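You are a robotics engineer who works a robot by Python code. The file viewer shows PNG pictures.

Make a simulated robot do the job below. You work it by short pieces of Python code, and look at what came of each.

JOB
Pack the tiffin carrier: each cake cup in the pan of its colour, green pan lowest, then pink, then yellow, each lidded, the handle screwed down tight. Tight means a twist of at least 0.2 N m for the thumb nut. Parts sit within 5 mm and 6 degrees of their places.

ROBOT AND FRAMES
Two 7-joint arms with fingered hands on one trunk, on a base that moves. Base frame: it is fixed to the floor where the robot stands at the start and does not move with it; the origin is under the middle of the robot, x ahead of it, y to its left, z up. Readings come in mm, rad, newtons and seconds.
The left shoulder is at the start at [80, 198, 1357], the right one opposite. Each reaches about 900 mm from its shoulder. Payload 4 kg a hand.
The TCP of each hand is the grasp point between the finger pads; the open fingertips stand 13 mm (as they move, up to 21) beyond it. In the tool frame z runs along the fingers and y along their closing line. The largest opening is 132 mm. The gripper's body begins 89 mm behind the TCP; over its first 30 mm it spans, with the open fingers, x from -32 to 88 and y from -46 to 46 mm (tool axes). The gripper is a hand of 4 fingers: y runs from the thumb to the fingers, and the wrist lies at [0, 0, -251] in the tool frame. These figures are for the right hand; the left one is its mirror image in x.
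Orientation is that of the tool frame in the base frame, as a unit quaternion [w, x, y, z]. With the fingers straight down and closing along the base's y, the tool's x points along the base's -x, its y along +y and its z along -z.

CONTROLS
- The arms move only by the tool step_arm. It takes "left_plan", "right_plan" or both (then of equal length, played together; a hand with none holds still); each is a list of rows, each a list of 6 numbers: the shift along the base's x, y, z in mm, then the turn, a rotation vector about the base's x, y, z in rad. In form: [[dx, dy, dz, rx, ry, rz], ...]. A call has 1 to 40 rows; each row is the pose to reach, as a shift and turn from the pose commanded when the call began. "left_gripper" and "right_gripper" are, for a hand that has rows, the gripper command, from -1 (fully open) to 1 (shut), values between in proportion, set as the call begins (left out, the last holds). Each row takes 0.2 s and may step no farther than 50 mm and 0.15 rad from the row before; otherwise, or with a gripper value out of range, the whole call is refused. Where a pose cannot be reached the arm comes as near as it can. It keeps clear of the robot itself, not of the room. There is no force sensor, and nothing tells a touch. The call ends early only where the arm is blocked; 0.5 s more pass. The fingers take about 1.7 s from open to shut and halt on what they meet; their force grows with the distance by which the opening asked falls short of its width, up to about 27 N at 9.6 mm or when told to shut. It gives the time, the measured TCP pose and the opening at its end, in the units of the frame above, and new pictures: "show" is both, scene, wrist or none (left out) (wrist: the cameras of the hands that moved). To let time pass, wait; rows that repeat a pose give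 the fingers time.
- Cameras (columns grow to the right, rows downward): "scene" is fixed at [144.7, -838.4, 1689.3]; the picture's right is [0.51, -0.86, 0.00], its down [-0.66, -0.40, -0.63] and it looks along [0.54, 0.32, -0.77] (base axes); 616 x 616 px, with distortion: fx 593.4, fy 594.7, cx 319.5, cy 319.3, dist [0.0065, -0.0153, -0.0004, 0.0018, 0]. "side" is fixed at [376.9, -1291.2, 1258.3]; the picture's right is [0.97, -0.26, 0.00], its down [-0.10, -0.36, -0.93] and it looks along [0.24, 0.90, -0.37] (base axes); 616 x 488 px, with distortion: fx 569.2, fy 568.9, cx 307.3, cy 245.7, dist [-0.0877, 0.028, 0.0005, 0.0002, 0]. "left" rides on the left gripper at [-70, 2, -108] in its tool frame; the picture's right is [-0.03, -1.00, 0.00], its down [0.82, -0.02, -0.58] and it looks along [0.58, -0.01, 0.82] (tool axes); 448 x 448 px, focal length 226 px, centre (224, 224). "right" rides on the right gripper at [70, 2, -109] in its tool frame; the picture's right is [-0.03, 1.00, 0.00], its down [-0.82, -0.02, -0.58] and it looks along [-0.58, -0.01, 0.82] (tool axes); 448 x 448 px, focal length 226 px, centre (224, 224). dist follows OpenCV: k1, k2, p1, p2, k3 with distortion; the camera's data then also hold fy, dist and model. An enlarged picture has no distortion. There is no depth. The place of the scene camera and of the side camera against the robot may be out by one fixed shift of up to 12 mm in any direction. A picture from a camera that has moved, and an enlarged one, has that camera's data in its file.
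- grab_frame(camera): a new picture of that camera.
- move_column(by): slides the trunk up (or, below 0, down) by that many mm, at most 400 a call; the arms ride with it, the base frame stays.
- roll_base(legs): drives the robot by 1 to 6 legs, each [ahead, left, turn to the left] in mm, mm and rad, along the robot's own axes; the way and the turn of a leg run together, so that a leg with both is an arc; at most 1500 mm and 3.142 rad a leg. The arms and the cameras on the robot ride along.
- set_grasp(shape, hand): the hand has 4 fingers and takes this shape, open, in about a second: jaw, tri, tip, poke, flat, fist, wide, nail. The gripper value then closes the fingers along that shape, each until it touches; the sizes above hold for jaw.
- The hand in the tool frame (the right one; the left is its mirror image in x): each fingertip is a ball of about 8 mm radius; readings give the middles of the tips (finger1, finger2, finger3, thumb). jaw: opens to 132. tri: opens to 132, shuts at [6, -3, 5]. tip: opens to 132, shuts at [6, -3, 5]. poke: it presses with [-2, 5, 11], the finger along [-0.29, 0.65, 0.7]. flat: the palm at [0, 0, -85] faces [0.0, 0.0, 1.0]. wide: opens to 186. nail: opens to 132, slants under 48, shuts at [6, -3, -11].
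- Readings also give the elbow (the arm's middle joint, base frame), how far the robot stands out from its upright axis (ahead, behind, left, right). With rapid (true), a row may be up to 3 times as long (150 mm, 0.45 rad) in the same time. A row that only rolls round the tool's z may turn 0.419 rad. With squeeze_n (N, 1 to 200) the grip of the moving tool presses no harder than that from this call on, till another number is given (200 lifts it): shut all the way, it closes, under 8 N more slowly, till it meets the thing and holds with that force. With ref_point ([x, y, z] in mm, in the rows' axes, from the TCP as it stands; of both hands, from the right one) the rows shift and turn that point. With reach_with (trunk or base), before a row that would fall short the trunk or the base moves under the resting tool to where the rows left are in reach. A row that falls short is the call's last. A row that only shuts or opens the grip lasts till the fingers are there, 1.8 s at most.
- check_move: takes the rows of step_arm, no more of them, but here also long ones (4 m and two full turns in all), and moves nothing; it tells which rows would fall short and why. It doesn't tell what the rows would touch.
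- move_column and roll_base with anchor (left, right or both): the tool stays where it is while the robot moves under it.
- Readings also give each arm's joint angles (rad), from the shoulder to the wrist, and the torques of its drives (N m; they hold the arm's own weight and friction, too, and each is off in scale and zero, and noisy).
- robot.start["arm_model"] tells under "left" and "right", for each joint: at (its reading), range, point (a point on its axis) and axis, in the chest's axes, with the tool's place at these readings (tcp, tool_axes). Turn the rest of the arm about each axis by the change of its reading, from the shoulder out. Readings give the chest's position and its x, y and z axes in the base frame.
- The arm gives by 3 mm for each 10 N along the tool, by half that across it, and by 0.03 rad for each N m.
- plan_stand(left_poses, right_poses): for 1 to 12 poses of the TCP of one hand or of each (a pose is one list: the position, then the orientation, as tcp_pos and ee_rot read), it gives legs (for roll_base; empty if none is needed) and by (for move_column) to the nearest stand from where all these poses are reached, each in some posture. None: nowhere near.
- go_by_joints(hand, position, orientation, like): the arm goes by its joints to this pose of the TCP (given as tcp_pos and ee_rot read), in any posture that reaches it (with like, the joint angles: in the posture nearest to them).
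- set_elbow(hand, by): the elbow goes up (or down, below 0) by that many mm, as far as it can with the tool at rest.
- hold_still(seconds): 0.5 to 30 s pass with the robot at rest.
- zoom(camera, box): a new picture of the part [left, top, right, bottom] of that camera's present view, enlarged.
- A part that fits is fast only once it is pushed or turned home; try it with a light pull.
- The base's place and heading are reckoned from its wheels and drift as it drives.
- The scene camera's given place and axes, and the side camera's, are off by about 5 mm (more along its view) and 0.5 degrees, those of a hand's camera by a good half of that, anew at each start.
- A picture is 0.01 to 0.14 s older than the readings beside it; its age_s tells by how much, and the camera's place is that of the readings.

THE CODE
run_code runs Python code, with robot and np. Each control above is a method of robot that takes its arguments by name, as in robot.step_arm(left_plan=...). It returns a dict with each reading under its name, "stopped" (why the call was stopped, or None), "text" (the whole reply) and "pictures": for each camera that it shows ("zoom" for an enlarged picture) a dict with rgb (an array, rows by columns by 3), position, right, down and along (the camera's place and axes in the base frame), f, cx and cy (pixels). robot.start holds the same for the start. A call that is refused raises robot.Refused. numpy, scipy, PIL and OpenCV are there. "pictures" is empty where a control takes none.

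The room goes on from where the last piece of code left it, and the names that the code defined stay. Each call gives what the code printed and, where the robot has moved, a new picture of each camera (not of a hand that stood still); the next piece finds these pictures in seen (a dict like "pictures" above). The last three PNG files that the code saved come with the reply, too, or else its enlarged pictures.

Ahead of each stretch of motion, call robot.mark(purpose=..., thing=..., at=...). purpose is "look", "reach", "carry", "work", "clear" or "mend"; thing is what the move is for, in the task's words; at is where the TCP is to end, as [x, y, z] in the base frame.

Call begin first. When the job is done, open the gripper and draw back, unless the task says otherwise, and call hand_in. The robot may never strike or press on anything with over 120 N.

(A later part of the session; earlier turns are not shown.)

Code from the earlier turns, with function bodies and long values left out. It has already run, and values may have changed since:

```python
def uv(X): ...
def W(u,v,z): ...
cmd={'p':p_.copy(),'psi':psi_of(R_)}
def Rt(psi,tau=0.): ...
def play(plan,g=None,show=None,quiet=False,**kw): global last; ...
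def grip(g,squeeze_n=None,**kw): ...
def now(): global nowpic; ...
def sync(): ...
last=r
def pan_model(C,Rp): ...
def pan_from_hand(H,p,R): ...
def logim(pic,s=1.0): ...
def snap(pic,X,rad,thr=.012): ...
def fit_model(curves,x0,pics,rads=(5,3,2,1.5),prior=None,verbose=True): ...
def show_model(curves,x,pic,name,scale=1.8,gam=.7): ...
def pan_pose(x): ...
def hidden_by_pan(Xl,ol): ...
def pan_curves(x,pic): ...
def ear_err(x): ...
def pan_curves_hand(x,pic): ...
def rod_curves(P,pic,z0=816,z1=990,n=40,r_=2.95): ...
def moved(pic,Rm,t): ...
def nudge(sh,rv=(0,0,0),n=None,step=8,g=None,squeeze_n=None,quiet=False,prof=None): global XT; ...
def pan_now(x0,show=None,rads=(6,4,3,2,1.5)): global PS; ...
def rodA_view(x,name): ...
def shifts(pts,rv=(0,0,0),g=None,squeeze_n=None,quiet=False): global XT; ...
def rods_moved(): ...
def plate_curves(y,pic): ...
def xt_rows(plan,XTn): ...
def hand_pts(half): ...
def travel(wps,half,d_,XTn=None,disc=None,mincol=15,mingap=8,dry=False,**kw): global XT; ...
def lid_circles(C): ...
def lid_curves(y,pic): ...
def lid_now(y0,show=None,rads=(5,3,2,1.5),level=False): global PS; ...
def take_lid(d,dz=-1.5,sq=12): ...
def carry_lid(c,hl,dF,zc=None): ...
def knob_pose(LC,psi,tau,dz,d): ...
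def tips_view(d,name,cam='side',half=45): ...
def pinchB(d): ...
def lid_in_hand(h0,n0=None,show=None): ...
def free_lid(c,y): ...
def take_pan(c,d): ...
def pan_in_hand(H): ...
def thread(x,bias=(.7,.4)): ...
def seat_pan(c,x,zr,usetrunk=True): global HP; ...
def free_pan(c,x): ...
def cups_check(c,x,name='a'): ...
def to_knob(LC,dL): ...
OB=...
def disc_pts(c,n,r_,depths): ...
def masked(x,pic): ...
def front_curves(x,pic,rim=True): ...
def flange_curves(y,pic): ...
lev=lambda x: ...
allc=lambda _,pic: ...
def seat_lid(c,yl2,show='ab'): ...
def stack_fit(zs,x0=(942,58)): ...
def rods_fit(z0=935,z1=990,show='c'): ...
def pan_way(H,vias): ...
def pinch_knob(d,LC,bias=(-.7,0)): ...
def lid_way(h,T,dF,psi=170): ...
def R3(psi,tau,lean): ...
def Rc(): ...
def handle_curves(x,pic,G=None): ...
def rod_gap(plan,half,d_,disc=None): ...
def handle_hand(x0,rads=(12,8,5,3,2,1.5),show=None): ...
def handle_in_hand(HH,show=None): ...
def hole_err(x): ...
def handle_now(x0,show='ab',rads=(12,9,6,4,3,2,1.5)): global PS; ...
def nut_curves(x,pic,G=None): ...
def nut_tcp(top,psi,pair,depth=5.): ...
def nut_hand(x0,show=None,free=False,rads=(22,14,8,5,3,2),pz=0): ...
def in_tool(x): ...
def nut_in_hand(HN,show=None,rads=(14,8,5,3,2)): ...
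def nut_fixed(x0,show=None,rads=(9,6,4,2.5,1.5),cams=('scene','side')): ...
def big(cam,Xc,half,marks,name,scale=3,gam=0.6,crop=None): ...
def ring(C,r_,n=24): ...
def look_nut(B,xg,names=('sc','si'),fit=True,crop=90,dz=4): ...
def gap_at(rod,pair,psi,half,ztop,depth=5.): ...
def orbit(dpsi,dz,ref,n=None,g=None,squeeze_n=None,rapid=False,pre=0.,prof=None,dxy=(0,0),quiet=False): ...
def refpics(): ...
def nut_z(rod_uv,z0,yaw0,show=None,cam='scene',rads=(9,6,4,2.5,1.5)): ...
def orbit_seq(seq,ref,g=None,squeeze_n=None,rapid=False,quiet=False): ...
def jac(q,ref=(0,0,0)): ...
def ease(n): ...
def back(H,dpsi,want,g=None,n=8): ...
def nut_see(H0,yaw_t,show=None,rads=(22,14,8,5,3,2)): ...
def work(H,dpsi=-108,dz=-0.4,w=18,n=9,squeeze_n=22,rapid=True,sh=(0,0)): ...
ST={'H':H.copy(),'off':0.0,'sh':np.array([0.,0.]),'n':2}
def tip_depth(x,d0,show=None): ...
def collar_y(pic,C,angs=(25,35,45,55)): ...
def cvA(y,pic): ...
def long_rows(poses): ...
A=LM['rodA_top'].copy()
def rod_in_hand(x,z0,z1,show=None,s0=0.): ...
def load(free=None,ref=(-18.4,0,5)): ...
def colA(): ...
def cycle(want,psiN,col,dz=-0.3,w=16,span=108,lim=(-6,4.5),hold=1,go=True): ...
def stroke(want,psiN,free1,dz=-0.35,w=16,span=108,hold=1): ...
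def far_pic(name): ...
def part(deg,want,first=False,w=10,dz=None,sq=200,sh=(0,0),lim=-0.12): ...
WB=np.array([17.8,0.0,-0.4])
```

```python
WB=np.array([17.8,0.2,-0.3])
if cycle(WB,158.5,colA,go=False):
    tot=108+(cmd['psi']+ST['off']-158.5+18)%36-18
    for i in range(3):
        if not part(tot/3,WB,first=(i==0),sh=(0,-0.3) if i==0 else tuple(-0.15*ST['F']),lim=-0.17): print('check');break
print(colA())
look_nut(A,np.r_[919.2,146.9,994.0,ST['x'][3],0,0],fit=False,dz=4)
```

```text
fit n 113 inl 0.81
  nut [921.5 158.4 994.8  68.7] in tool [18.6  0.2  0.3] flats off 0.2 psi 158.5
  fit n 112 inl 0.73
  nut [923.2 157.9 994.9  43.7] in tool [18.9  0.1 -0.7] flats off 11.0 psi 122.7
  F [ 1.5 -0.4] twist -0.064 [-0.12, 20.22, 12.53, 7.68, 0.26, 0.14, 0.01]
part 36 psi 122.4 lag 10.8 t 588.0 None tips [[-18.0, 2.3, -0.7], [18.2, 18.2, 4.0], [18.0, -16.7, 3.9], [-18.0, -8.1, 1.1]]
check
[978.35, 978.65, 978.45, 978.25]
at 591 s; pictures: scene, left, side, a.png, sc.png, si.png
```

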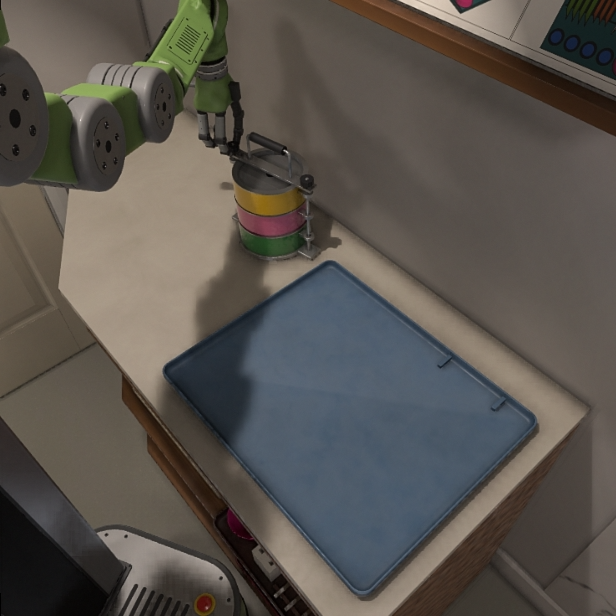

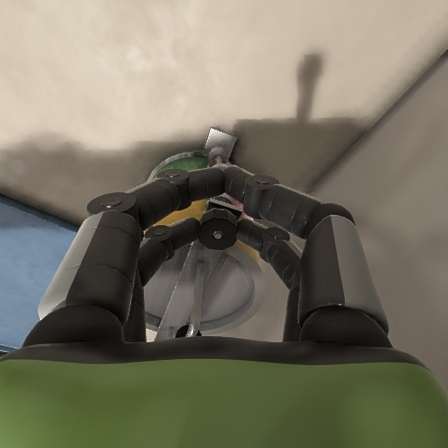

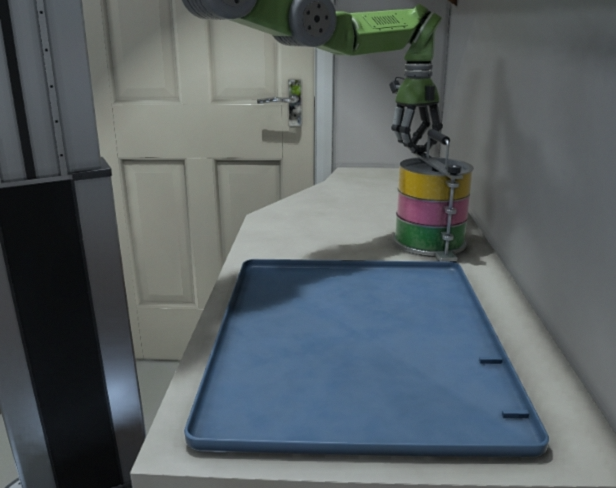

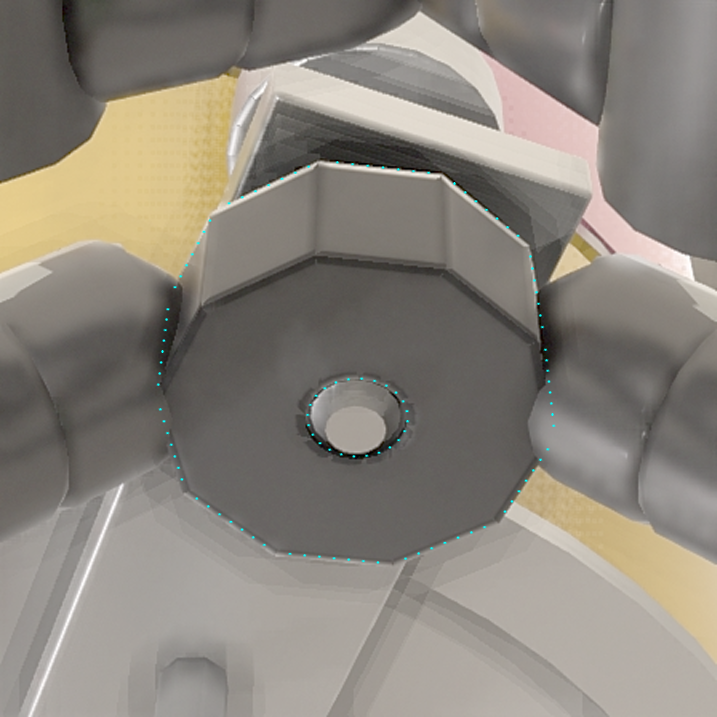

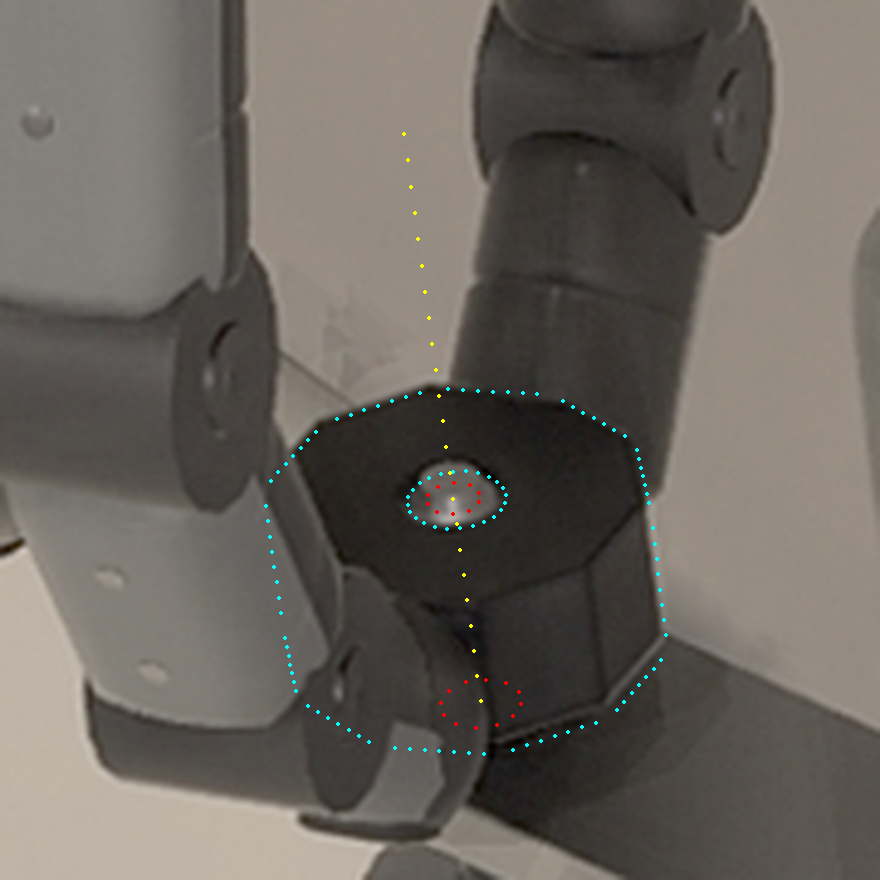

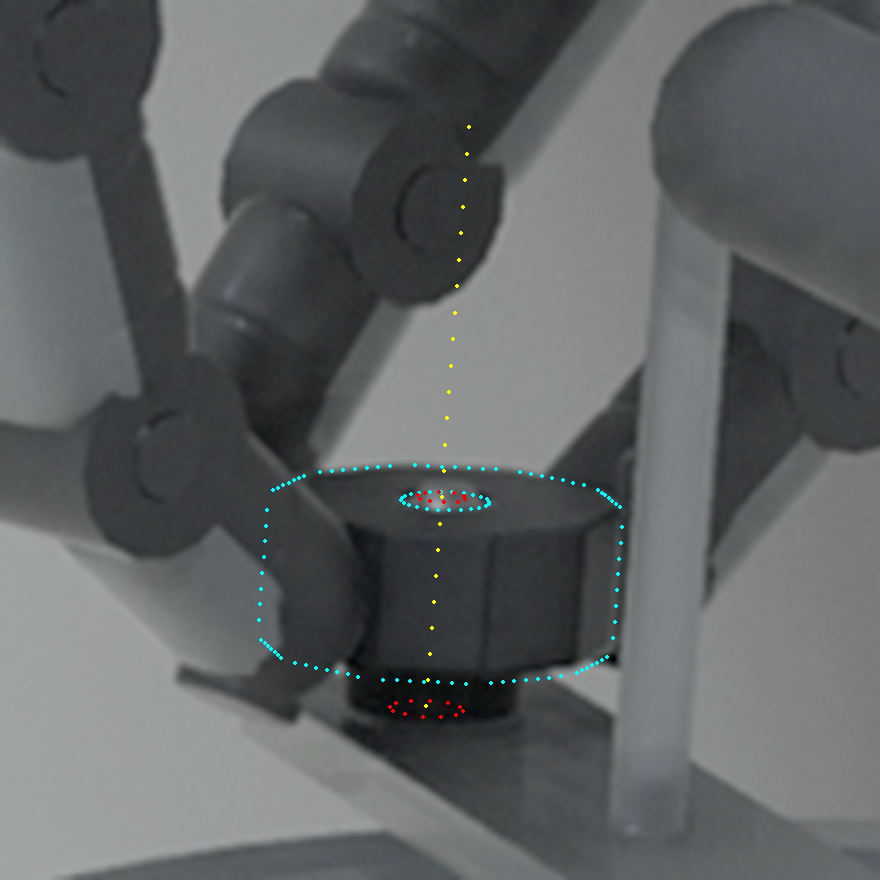

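```python
for i in range(2):
    if not part(38,WB,sh=tuple(-0.15*ST['F']),lim=-0.17): print('check');break
print(colA())
look_nut(A,np.r_[919.2,146.9,994.0,ST['x'][3],0,0],fit=False,dz=4)
```

```text
fit n 111 inl 0.69
  nut [922.9 158.7 995.6   6.4] in tool [18.8  0.3 -1.1] flats off 11.7 psi 84.7
  F [ 1.3 -0.6] twist -0.089 [-0.14, 20.33, 11.72, 7.1, 0.3, 0.19, -0.01]
part 38 psi 84.4 lag 0.7 t 594.1 None tips [[-18.0, 2.3, -0.7], [18.2, 18.2, 4.0], [18.0, -16.7, 3.9], [-18.0, -8.1, 1.1]]
  fit n 111 inl 0.76
  nut [922.5 157.5 995.7 -29.4] in tool [18.9  0.3 -1.3] flats off 14.0 psi 46.6
  F [3.3 0. ] twist -0.118 [-0.57, 22.62, 12.86, 7.68, 0.47, -0.12, -0.02]
part 38 psi 46.4 lag 2.3 t 596.9 None tips [[-18.0, 2.3, -0.7], [18.2, 18.2, 4.0], [18.0, -16.7, 3.9], [-18.0, -8.1, 1.1]]
[978.35, 978.25, 978.4, 978.25]
at 600 s; pictures: scene, left, side, a.png, sc.png, si.png
```

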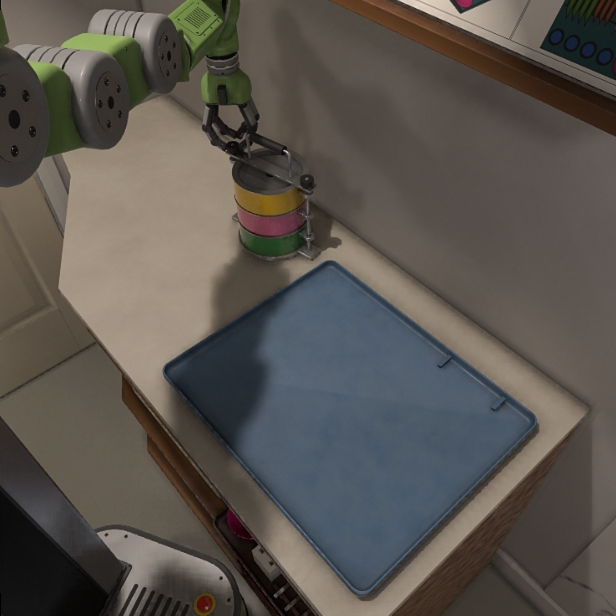

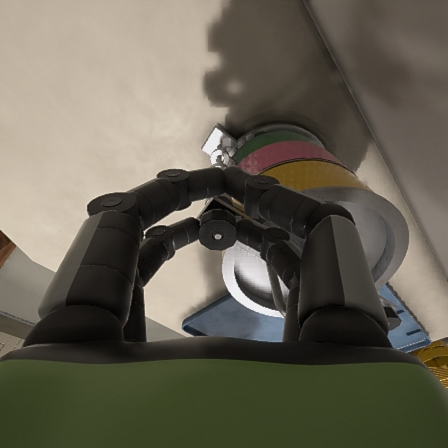

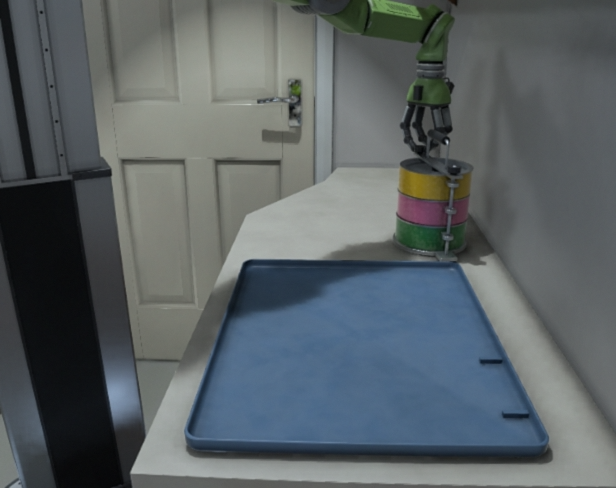

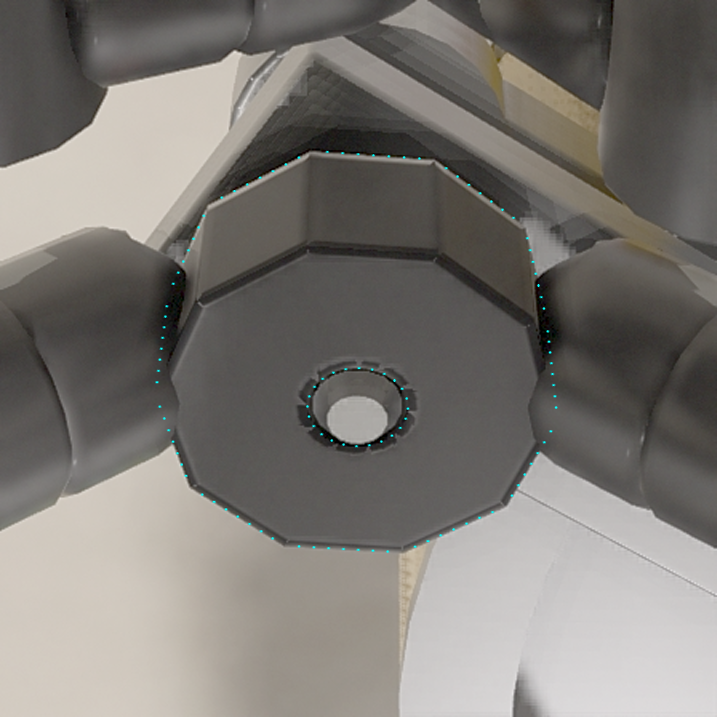

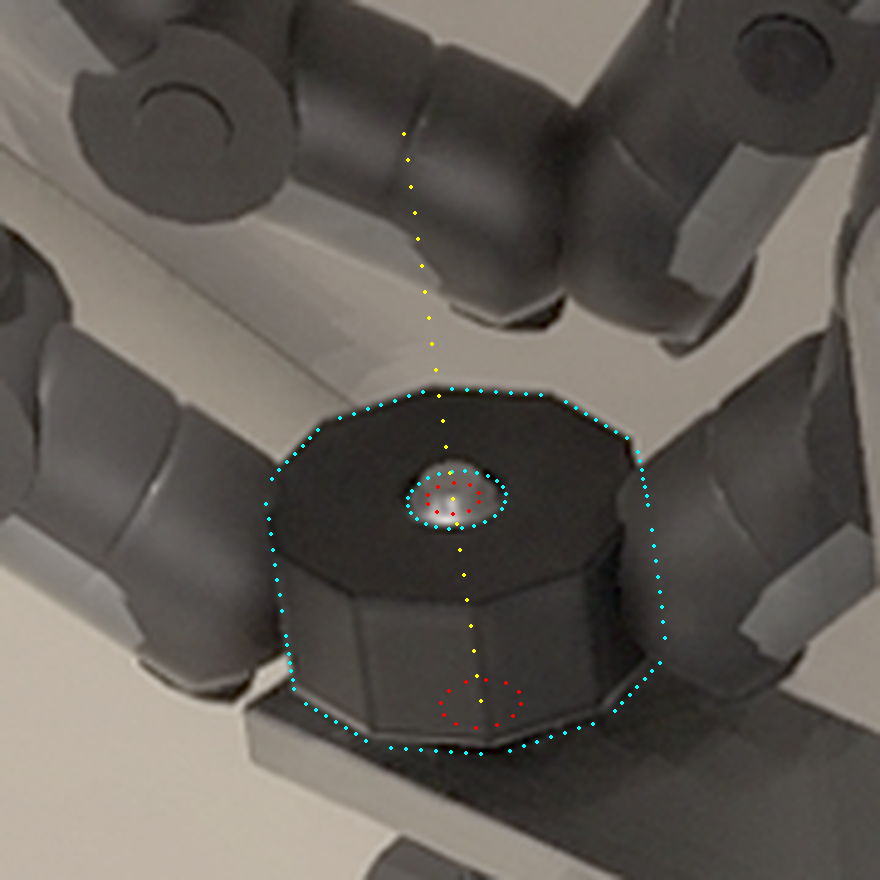

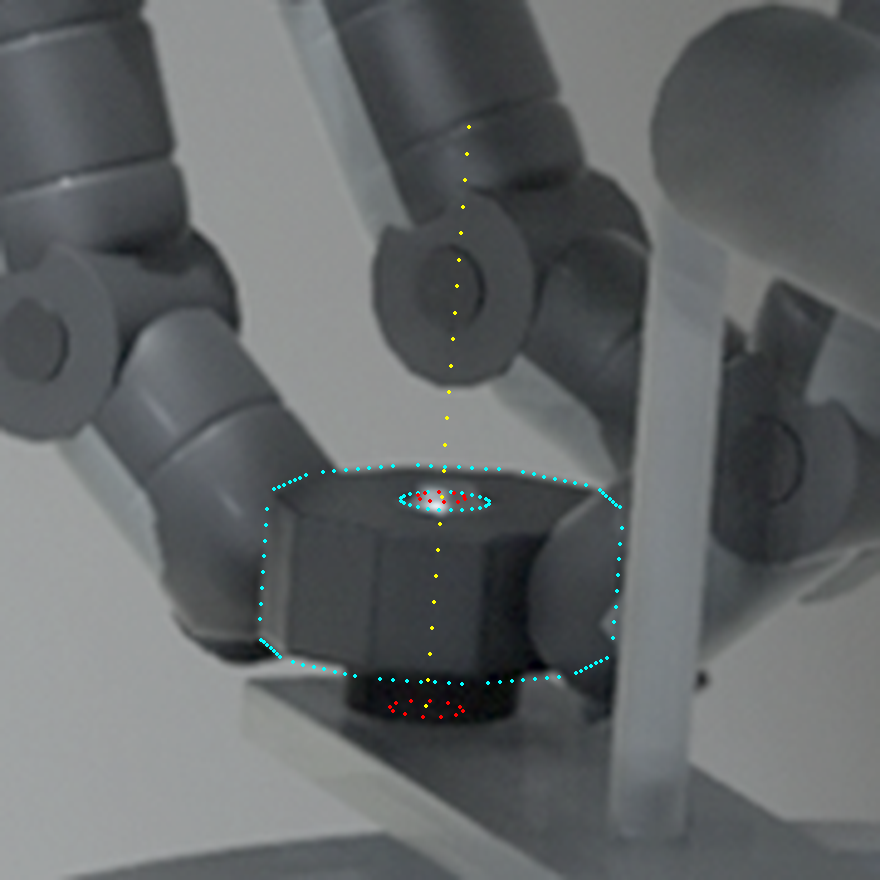

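```python
def part(deg,want,first=False,w=10,dz=None,sq=200,sh=(0,0),lim=-0.12):
    H=ST['H'];dz=-deg/360 if dz is None else dz;n=int(np.ceil(deg/8.4))
    seq=([(0,0,0,0)]*4 if first else [])+[(-deg*f,sh[0]*f,sh[1]*f,dz*f) for f in np.arange(1,n+1)/n]
    r_=orbit_seq(seq,H,g=(1-w/93) if first else None,squeeze_n=sq if first else None,quiet=True)
    o0=ST['off'] if first else ST['off1']
    H1,off1,x=nut_see(H if first else ST['H1'],o0-90+3,'a');F=load(None,(want[0],0,5));ST.update(F=F,off1=off1,H1=H1,open=False,x=x)
    lag=(off1-o0+12)%36-12
    print('part',round(deg),'psi',round(cmd['psi'],1),'lag',round(lag,1),'t',r_['time_s'],r_['stopped'],'tips',r_['left_fingertips'])
    return lag<7 and ST['tw']>lim and np.hypot(*F)<4.2 and np.hypot(*(H1-want)[:2])<2.4
ST['H']=ST['H'].copy();ST['H'][2]=-0.3
if cycle(WB,158.5,colA,go=False,lim=(-6,7)):
    tot=cmd['psi']-49
    for i in range(3):
        if not part(tot/3,WB,first=(i==0),sh=(-0.3,0) if i==0 else tuple(-0.15*ST['F']),lim=-0.25): print('check');break
print(colA())
look_nut(A,np.r_[919.2,146.9,993.7,ST['x'][3],0,0],fit=False,dz=4)
```

```text
fit n 113 inl 0.75
  nut [920.9 159.3 996.6  78.8] in tool [18.7 -0.5 -0.8] flats off 3.1 psi 165.7
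  fit n 113 inl 0.73
  nut [922.2 159.6 994.5  42.3] in tool [18.8 -0.3 -1.2] flats off 5.2 psi 127.0
  F [1.4 0.3] twist -0.159 [0.21, 21.16, 12.95, 7.92, 0.09, 0.0, -0.08]
part 39 psi 126.7 lag 2.2 t 611.7 None tips [[-18.7, 4.3, -0.9], [18.0, 16.9, 5.2], [17.8, -18.2, 3.6], [-17.8, -7.4, 0.6]]
  fit n 113 inl 0.73
  nut [923.2 157.2 994.    3.8] in tool [18.9 -0.1 -1.2] flats off 5.8 psi 88.1
  F [3.1 0.3] twist -0.201 [-0.37, 21.49, 13.46, 8.17, 0.41, -0.1, -0.09]
part 39 psi 87.8 lag 0.5 t 614.7 None tips [[-18.7, 4.3, -0.9], [18.0, 16.9, 5.2], [17.8, -18.2, 3.6], [-17.8, -7.4, 0.6]]
  fit n 74 inl 0.51
  nut [924.5 160.1 992.7 -56.2] in tool [20.7 -0.9  0.5] flats off -15.5 psi 49.3
  F [-3.2 -4.8] twist -0.277 [-0.36, 19.86, 10.99, 5.99, 0.5, 1.38, -0.21]
part 39 psi 49.0 lag 14.7 t 617.5 None tips [[-18.2, 2.9, 0.1], [18.2, 15.7, 4.5], [17.8, -18.2, 3.6], [-17.8, -7.4, 0.6]]
check
[978.35, 978.3, 978.05, 978.25]
at 621 s; pictures: scene, left, side, a.png, sc.png, si.png
```

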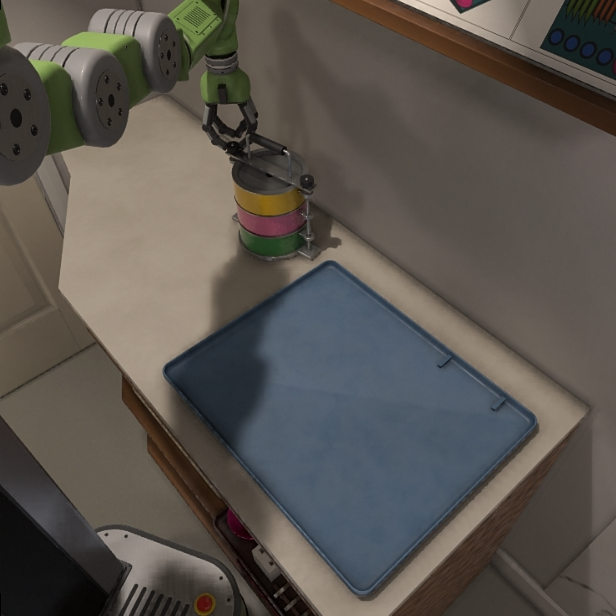

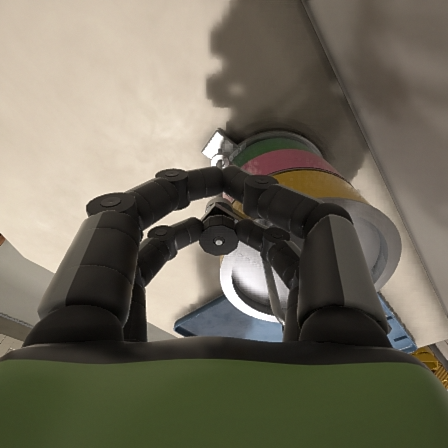

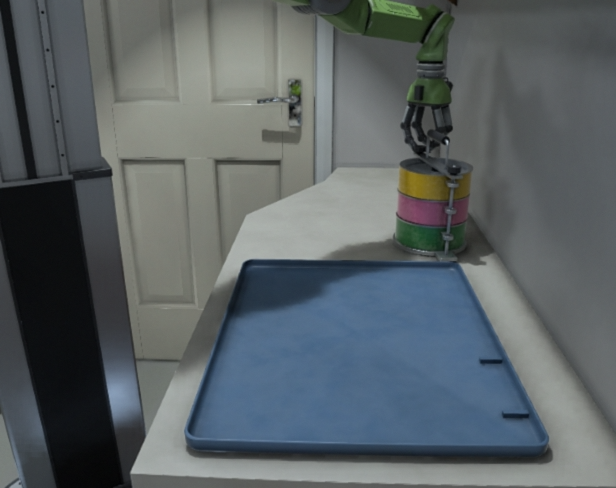

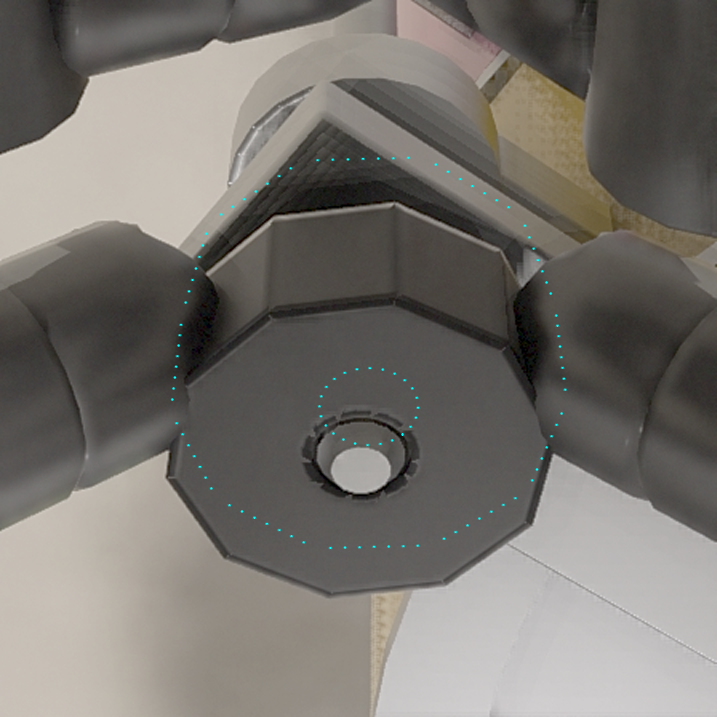

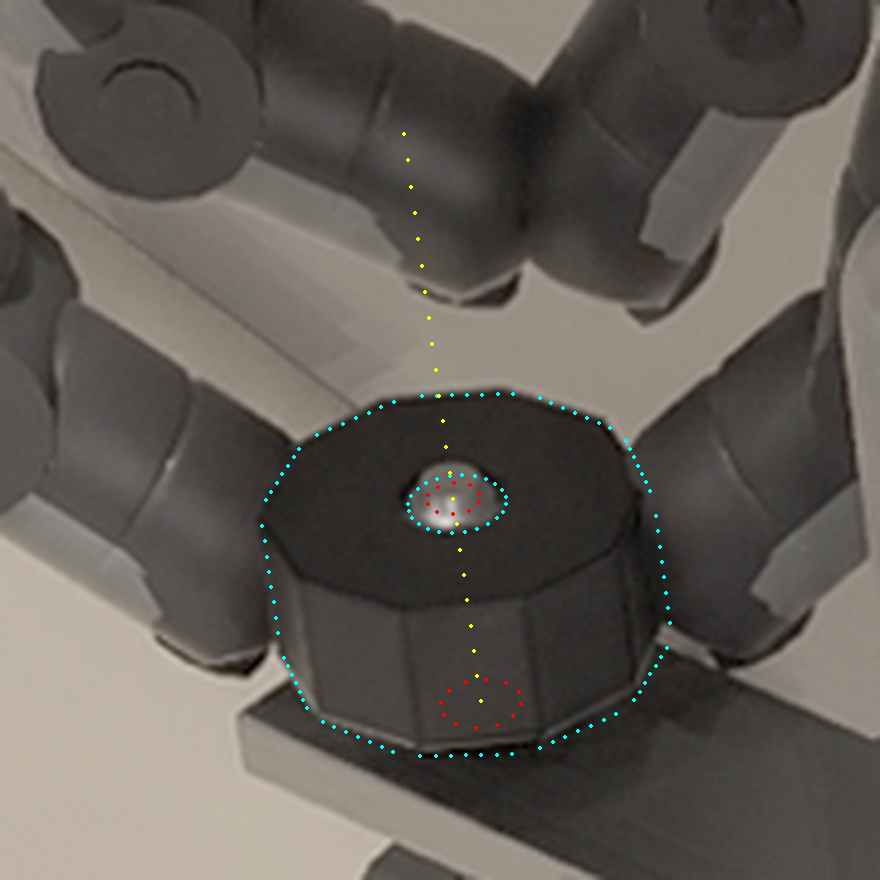

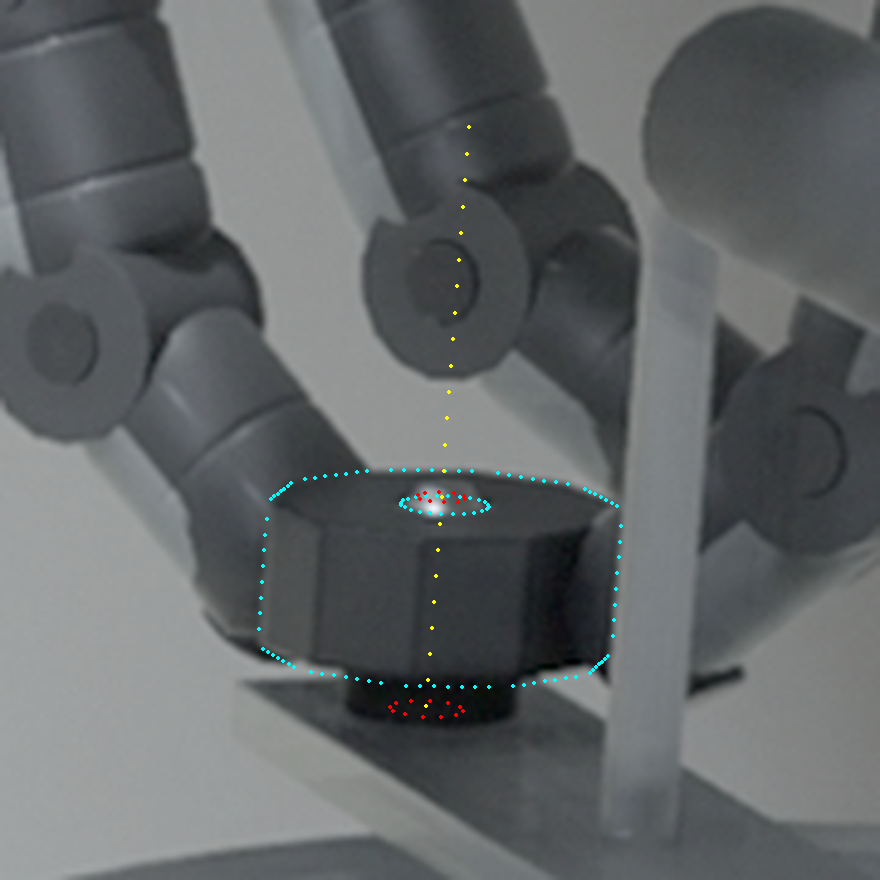

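```python
H1,off1,x=nut_see((23.5,-0.3,-1.0),-90-15,'a');ST['off1']=off1;ST['x']=x
WB=np.array([17.6,0.0,-0.6])
print(cycle(WB,150,colA,go=False,lim=(-6,12)),last['left_joint torques'])
H,off,x=nut_see(ST['H'],ST['off']-90,'b')
```

```text
fit n 112 inl 0.87
  nut [922.3 158.3 994.6 -49.7] in tool [23.4 -0.4 -1.3] flats off -8.9 psi 49.3
Traceback (most recent call last):
  File "code237", line 3, in <module>
    print(cycle(WB,150,colA,go=False,lim=(-6,12)),last['left_joint torques'])
          ~~~~~^^^^^^^^^^^^^^^^^^^^^^^^^^^^^^^^^^
  File "code227", line 10, in cycle
    orbit_seq(seq,H,g=1-35/93,rapid=True,quiet=True)
    ~~~~~~~~~^^^^^^^^^^^^^^^^^^^^^^^^^^^^^^^^^^^^^^^
  File "code200", line 11, in orbit_seq
    r_=play((rows,np.r_[pe,cmd['psi']+seq[-1][0],cmd['tau']]),g=g,quiet=quiet,**ex);e=sync()
RuntimeError: time_s: 626.8
left_tcp_pos: [914.9, -114.2, 995.9]
left_ee_rot: [-0.006, 0.909, -0.416, 0.005]
left_gripper_width: 34.9
left_shape: wide
left_fingertips: [[-17.6, 25.0, 5.2], [18.2, 25.1, 5.8], [18.2, -24.9, 4.9], [-19.0, -25.3, 5.7]]
left_joint angles: [1.721, 0.78, 0.25, 0.656, 2.452, 2.054, -0.353]
left_joint torques: [0.67, 19.04, 11.28, 6.7, -0.05, 0.04, 0.04]
left_elbow: [624.9, -227.0, 1246.8]
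right_tcp_pos: [-215.5, -674.8, 966.8]
right_ee_rot: [-0.001, 0.624, 0.782, -0.001]
right_gripper_width: 131.9
right_shape: jaw
right_fingertips: [[19.0, 74.2, 4.6], [-18.4, 74.3, 4.7], [-17.9, -73.9, 5.0], [18.1, -74.5, 4.8]]
right_joint angles: [0.873, -0.394, 0.764, 1.627, 2.025, 2.663, -0.419]
right_joint torques: [0.66, 5.23, 14.3, 8.25, 0.0, 0.04, -0.02]
right_elbow: [-44.2, -441.6, 1124.1]
left joints allow a turn about the tool's z of: [2.793, -3.316]
trunk travel left (down, up): [-833.0, 7.0]
robot x, y, heading: [151.0, -295.9, -1.348]
stands out: [346.0, 275.0, 853.0, 526.0]
chest position: [155.3, -296.2, 1423.7]
chest axes: [[0.2226, -0.9749, -0.0003], [0.9749, 0.2226, -0.0013], [0.0014, 0.0, 1.0]]
at 627 s; pictures: scene, left, side, a.png
```

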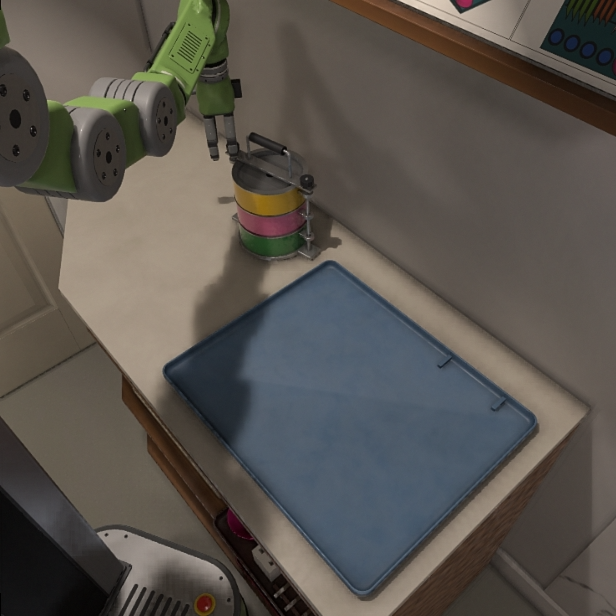

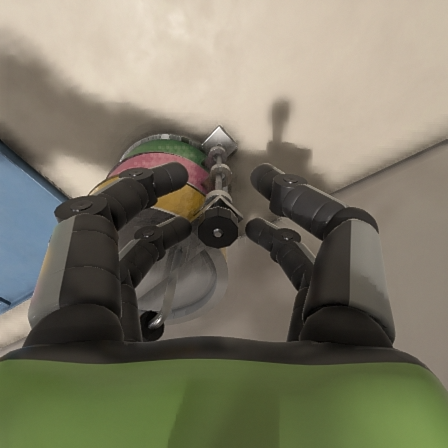

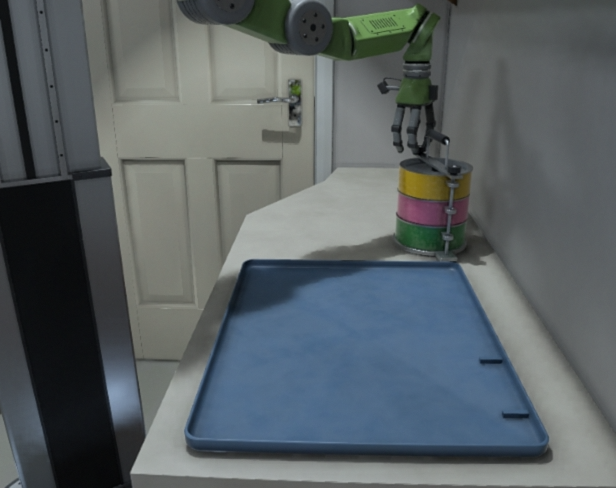

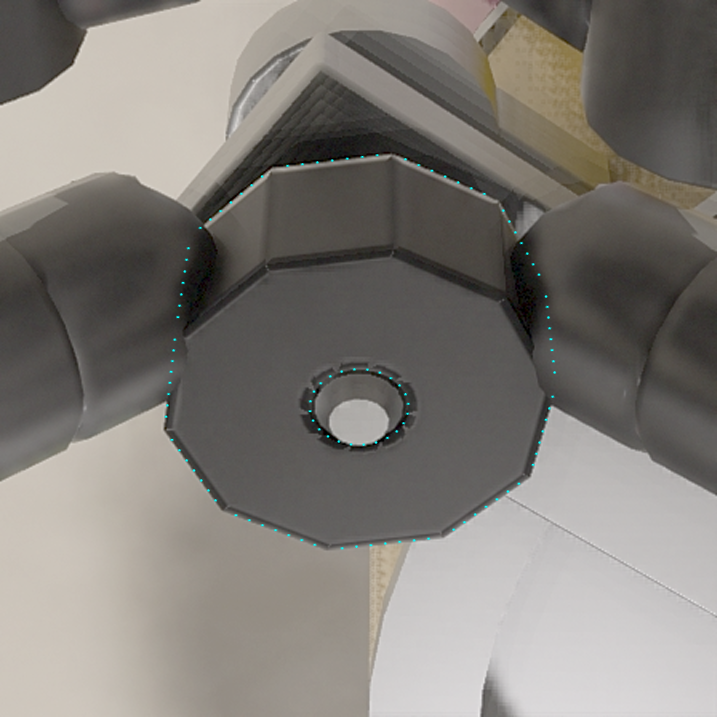

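```python
print(last['stopped'],last['time_s'],cmd)
p,R=now();print(uv(p),uv(cmd['p']),np.degrees(np.arctan2(*uv(-R[:,0])[[1,0]])))
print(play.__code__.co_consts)
```

```text
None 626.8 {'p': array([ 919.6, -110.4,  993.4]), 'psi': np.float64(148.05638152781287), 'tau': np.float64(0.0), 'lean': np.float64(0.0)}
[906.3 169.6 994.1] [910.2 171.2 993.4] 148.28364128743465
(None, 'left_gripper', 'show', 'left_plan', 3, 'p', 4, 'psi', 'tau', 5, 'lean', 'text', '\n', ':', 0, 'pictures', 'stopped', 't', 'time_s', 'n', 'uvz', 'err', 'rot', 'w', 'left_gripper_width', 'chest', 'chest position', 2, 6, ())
at 627 s; pictures: none, as the robot has not moved
```

```python
print(sync())
H,off,x=nut_see(WB,-90,'a');ST.update(H=H,off=off,open=True)
look_nut(A,np.r_[919.2,146.9,993.7,x[3],0,0],fit=False,dz=4)
```

```text
[-4.  -1.7  0.7]
  fit n 112 inl 0.76
  nut [921.5 160.  994.3  58.4] in tool [18.   0.2 -0.1] flats off 0.1 psi 148.3
at 627 s; pictures: a.png, sc.png, si.png
```

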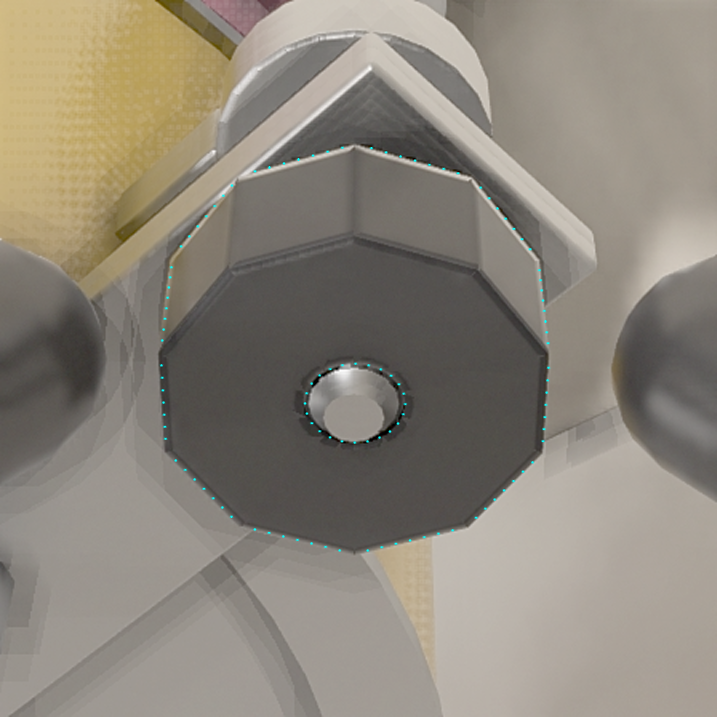

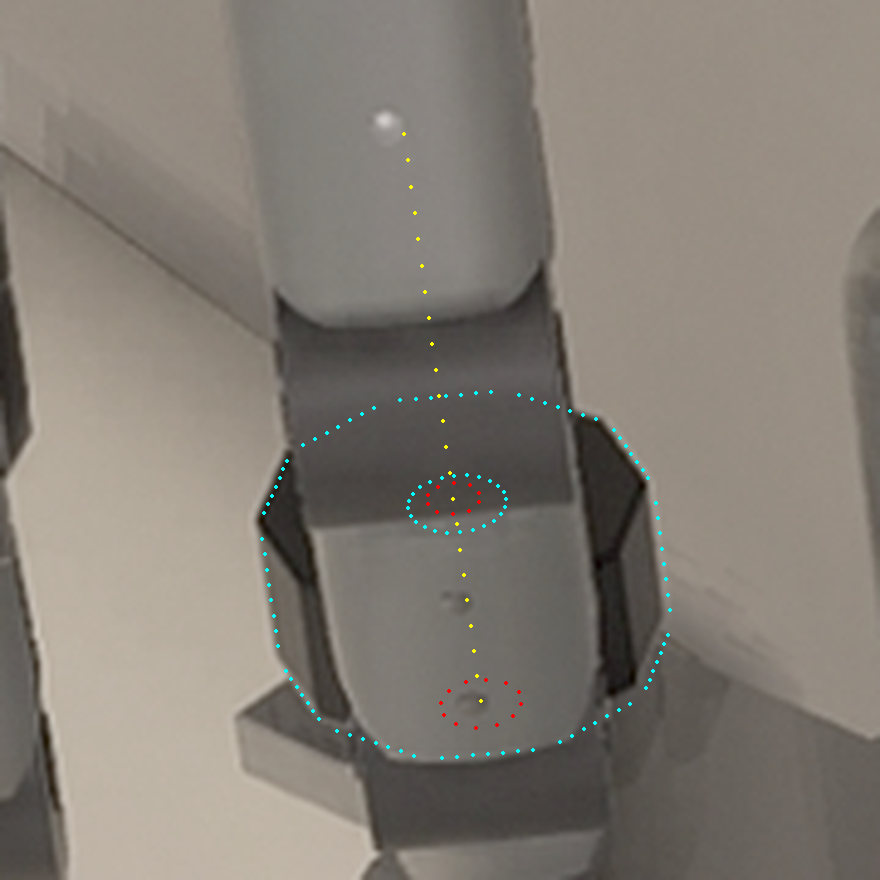

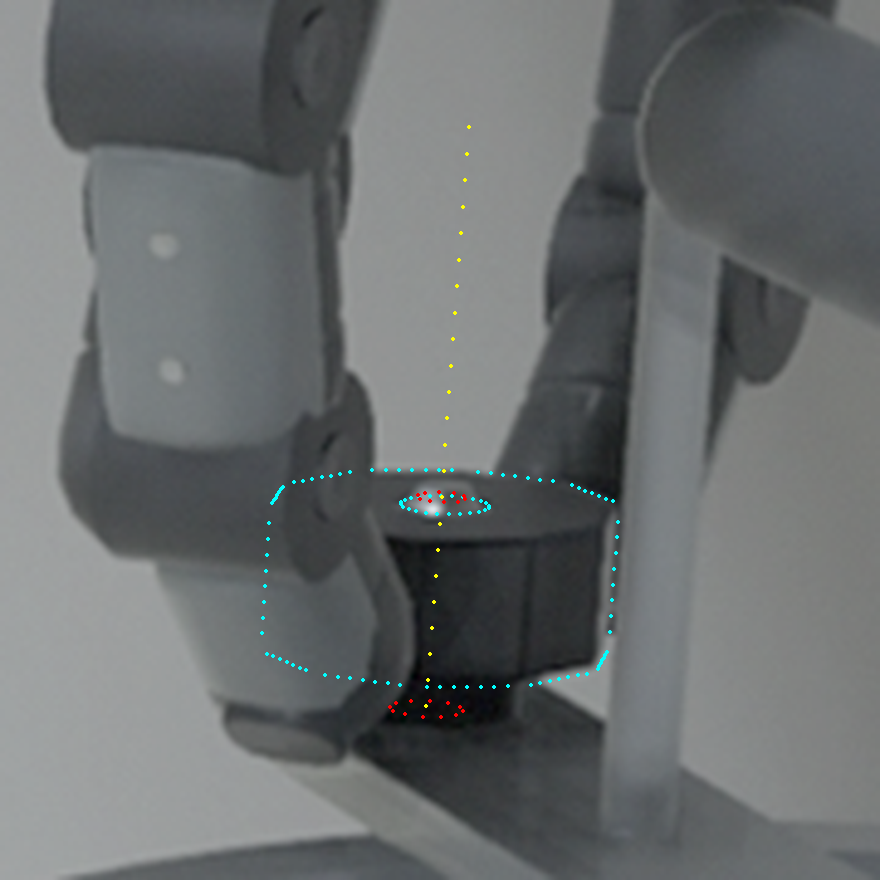

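```python
grip(1.0,squeeze_n=200)
H1,off1,x=nut_see(H,off-90);load(None,(18,0,5));ST.update(H1=H1,off1=off1,H=H1.copy());print(last['left_fingertips'])
part(16,WB,lim=-0.33)
```

```text
t 632.0 n 1 uvz [908.2 166.2 994.7] err [ 1.9 -3.4  0.6] rot [ 0.5 -0.6  0.2] w 7.9 chest 1423.1 None []
  fit n 113 inl 0.68
  nut [921.4 158.5 995.2  58.6] in tool [16.5  0.2 -1.3] flats off 0.5 psi 148.1
  F [-3.4  1. ] twist -0.008 [2.37, 18.81, 11.8, 7.09, -0.77, 0.06, 0.03]
[[-18.3, 4.8, 5.1], [18.5, 18.7, 3.9], [17.9, -16.7, 4.5], [-18.9, -4.8, 3.1]]
  fit n 111 inl 0.77
  nut [921.4 158.8 995.   58.2] in tool [18.5 -0.1 -1. ] flats off 15.7 psi 132.5
  F [ 1.5 -0.3] twist -0.151 [-0.13, 20.27, 11.83, 7.16, 0.23, 0.13, -0.08]
part 16 psi 132.1 lag 15.3 t 634.1 None tips [[-18.3, 4.8, 5.1], [18.3, 17.2, 4.3], [17.9, -16.7, 4.5], [-18.9, -4.8, 3.1]]
at 636 s; pictures: scene, left, side, a.png
```

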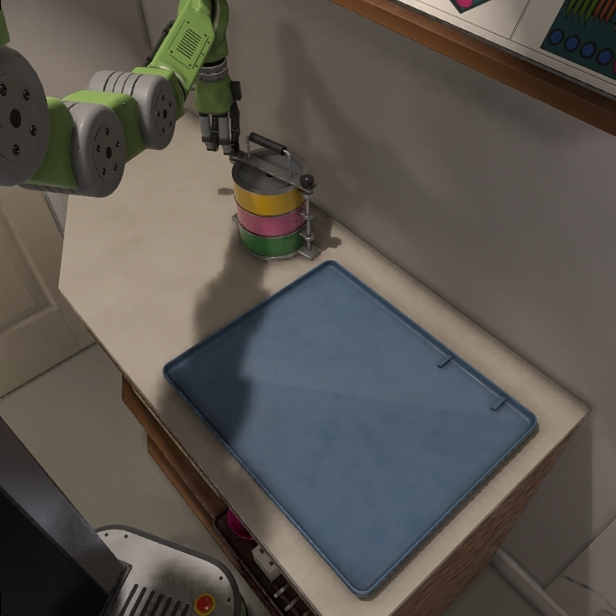

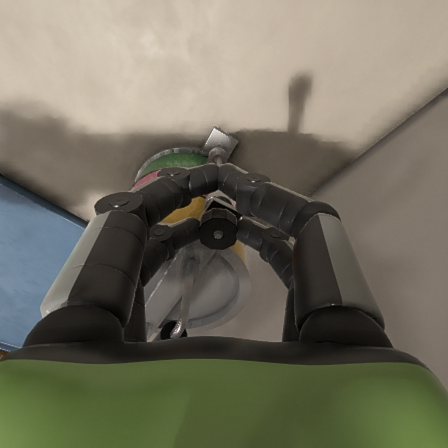

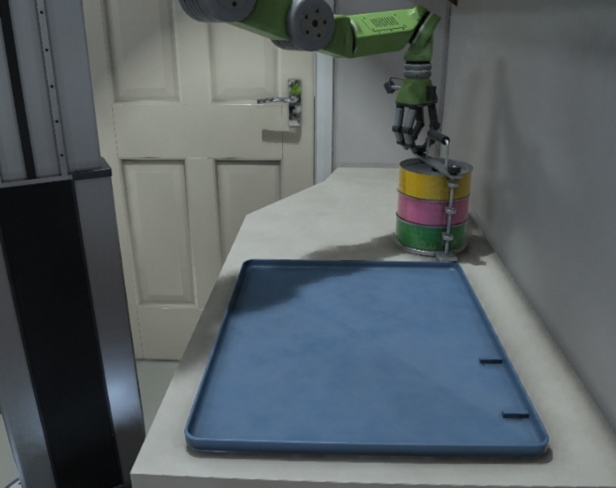

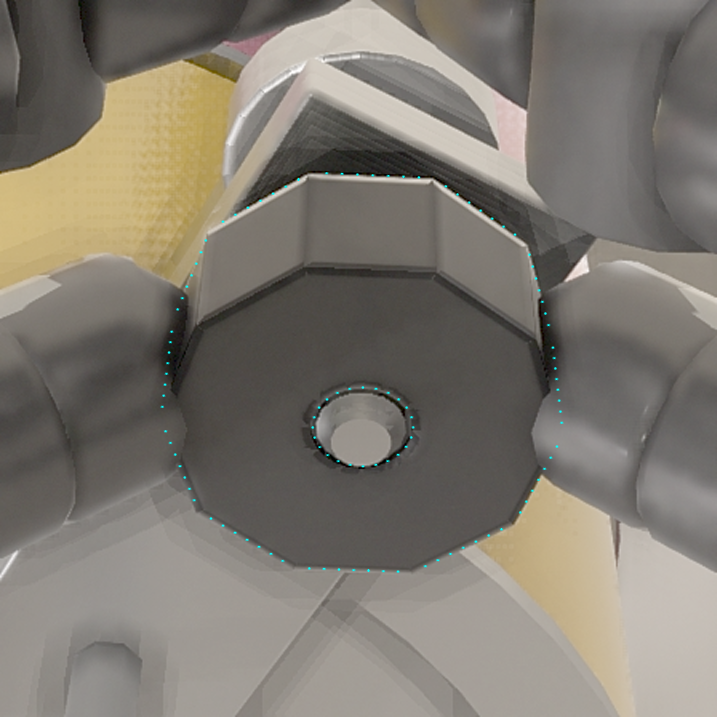

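```python
rr=robot.hold_still(seconds=0.5);last=rr
print(rr['time_s']);load(None,(18,0,5))
H1,off1,x=nut_see(ST['H1'],ST['off1']-90)
def gap4(rod,psi,half,ztop,depth=5.):
    p_=np.r_[rod[:2],ztop-depth+4.8];Hs=hand_pts(half);X=p_+Hs[:,:3]@Rt(psi).T;best=(1e9,'')
    for k,(c_,r_,zt) in OB.items():
        if not (k.startswith('post') or k.startswith('grip')): continue
        a=np.hypot(*(X[:,:2]-c_[:2]).T)-r_;b=X[:,2]-zt
        best=min(best,(round(float((np.where((a<0)&(b<0),np.maximum(a,b),np.hypot(np.maximum(a,0),np.maximum(b,0)))-Hs[:,3]).min()),1),k))
    return best
for psi in (150,140,134,128,120,104,88,80,74,68): print(psi,[gap4(A,psi,h,993.7) for h in (9,18,25)])
```

```text
638.1
  F [ 1.3 -0.7] twist -0.154 [-0.14, 20.43, 12.85, 7.76, 0.33, 0.22, -0.09]
  fit n 111 inl 0.75
  nut [921.5 158.6 994.8  58. ] in tool [18.6 -0.  -0.8] flats off 15.5 psi 132.5
150 [(-2.8, 'post1'), (-2.8, 'post1'), (-2.8, 'post1')]
140 [(2.0, 'post1'), (2.1, 'post1'), (2.0, 'post1')]
134 [(4.5, 'post1'), (4.4, 'post1'), (4.9, 'post1')]
128 [(6.4, 'post1'), (6.4, 'post1'), (7.9, 'post1')]
120 [(8.4, 'post1'), (9.3, 'post1'), (12.1, 'post1')]
104 [(12.9, 'post1'), (16.0, 'post1'), (20.7, 'post1')]
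88 [(8.4, 'post1'), (9.3, 'post1'), (12.1, 'post1')]
80 [(6.4, 'post1'), (6.4, 'post1'), (7.9, 'post1')]
74 [(4.4, 'post1'), (4.4, 'post1'), (4.8, 'post1')]
68 [(2.0, 'post1'), (2.0, 'post1'), (2.0, 'post1')]
at 639 s; pictures: scene, side, 4355_zoom.png
```

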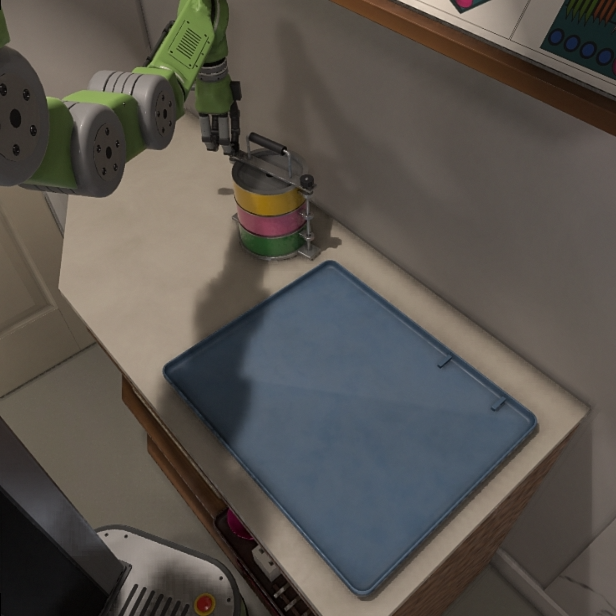

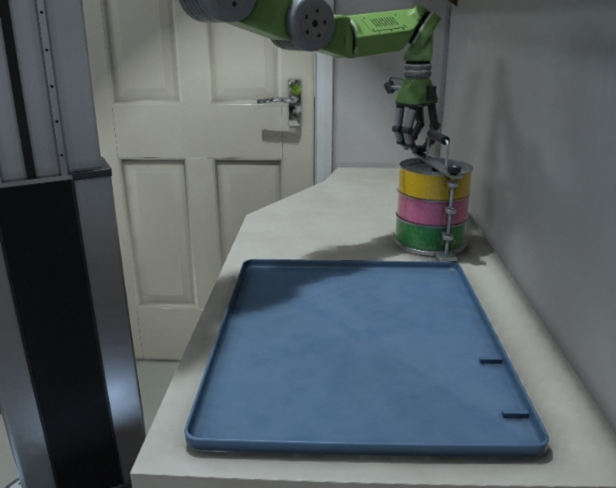

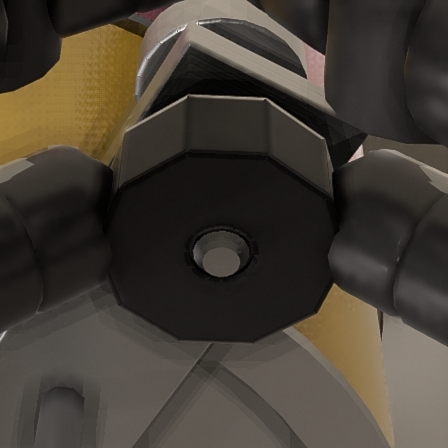

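```python
H=H1.copy()
W4=np.array([0,0.1,-0.5])
Re=R3(126,0,0);sh=uv(Re@(H-W4))+np.r_[ST['F']*0+np.array([1.3,-0.7])/-1.5,0]
print(sh)
robot.mark(purpose='work',thing='second thumb nut',at=[float(v) for v in cmd['p']+W(*sh)])
seq=[(0,0,0,0)]+[((126-cmd['psi'])*min(1,1.6*f),*(sh*f)) for f in ease(5)]
orbit_seq(seq,H,g=1-34/93)
H,off,x=nut_see(W4,ST['off1']+6.1-90,'a');ST.update(H=H,off=off)
```

```text
[ 10.2 -14.5   0.3]
t 641.6 n 6 uvz [922.4 156.8 994. ] err [ 2.1 -2.2 -0.3] rot [ 0.1 -0.8  0.1] w 34.7 chest 1423.0 None []
  servo [ 1.6 -0.5  1. ] [0.93, 19.04, 11.79, 7.09, -0.04, 0.06, 0.1] [[-19.0, 25.0, 5.1], [17.1, 24.3, 4.7], [17.8, -25.7, 5.5], [-19.4, -25.5, 5.6]] psi 126.0
  fit n 112 inl 0.68
  nut [922.4 159.1 996.1  58.7] in tool [-0.2 -0.7 -0.8] flats off -13.4 psi 126.0
at 642 s; pictures: scene, left, side, a.png
```

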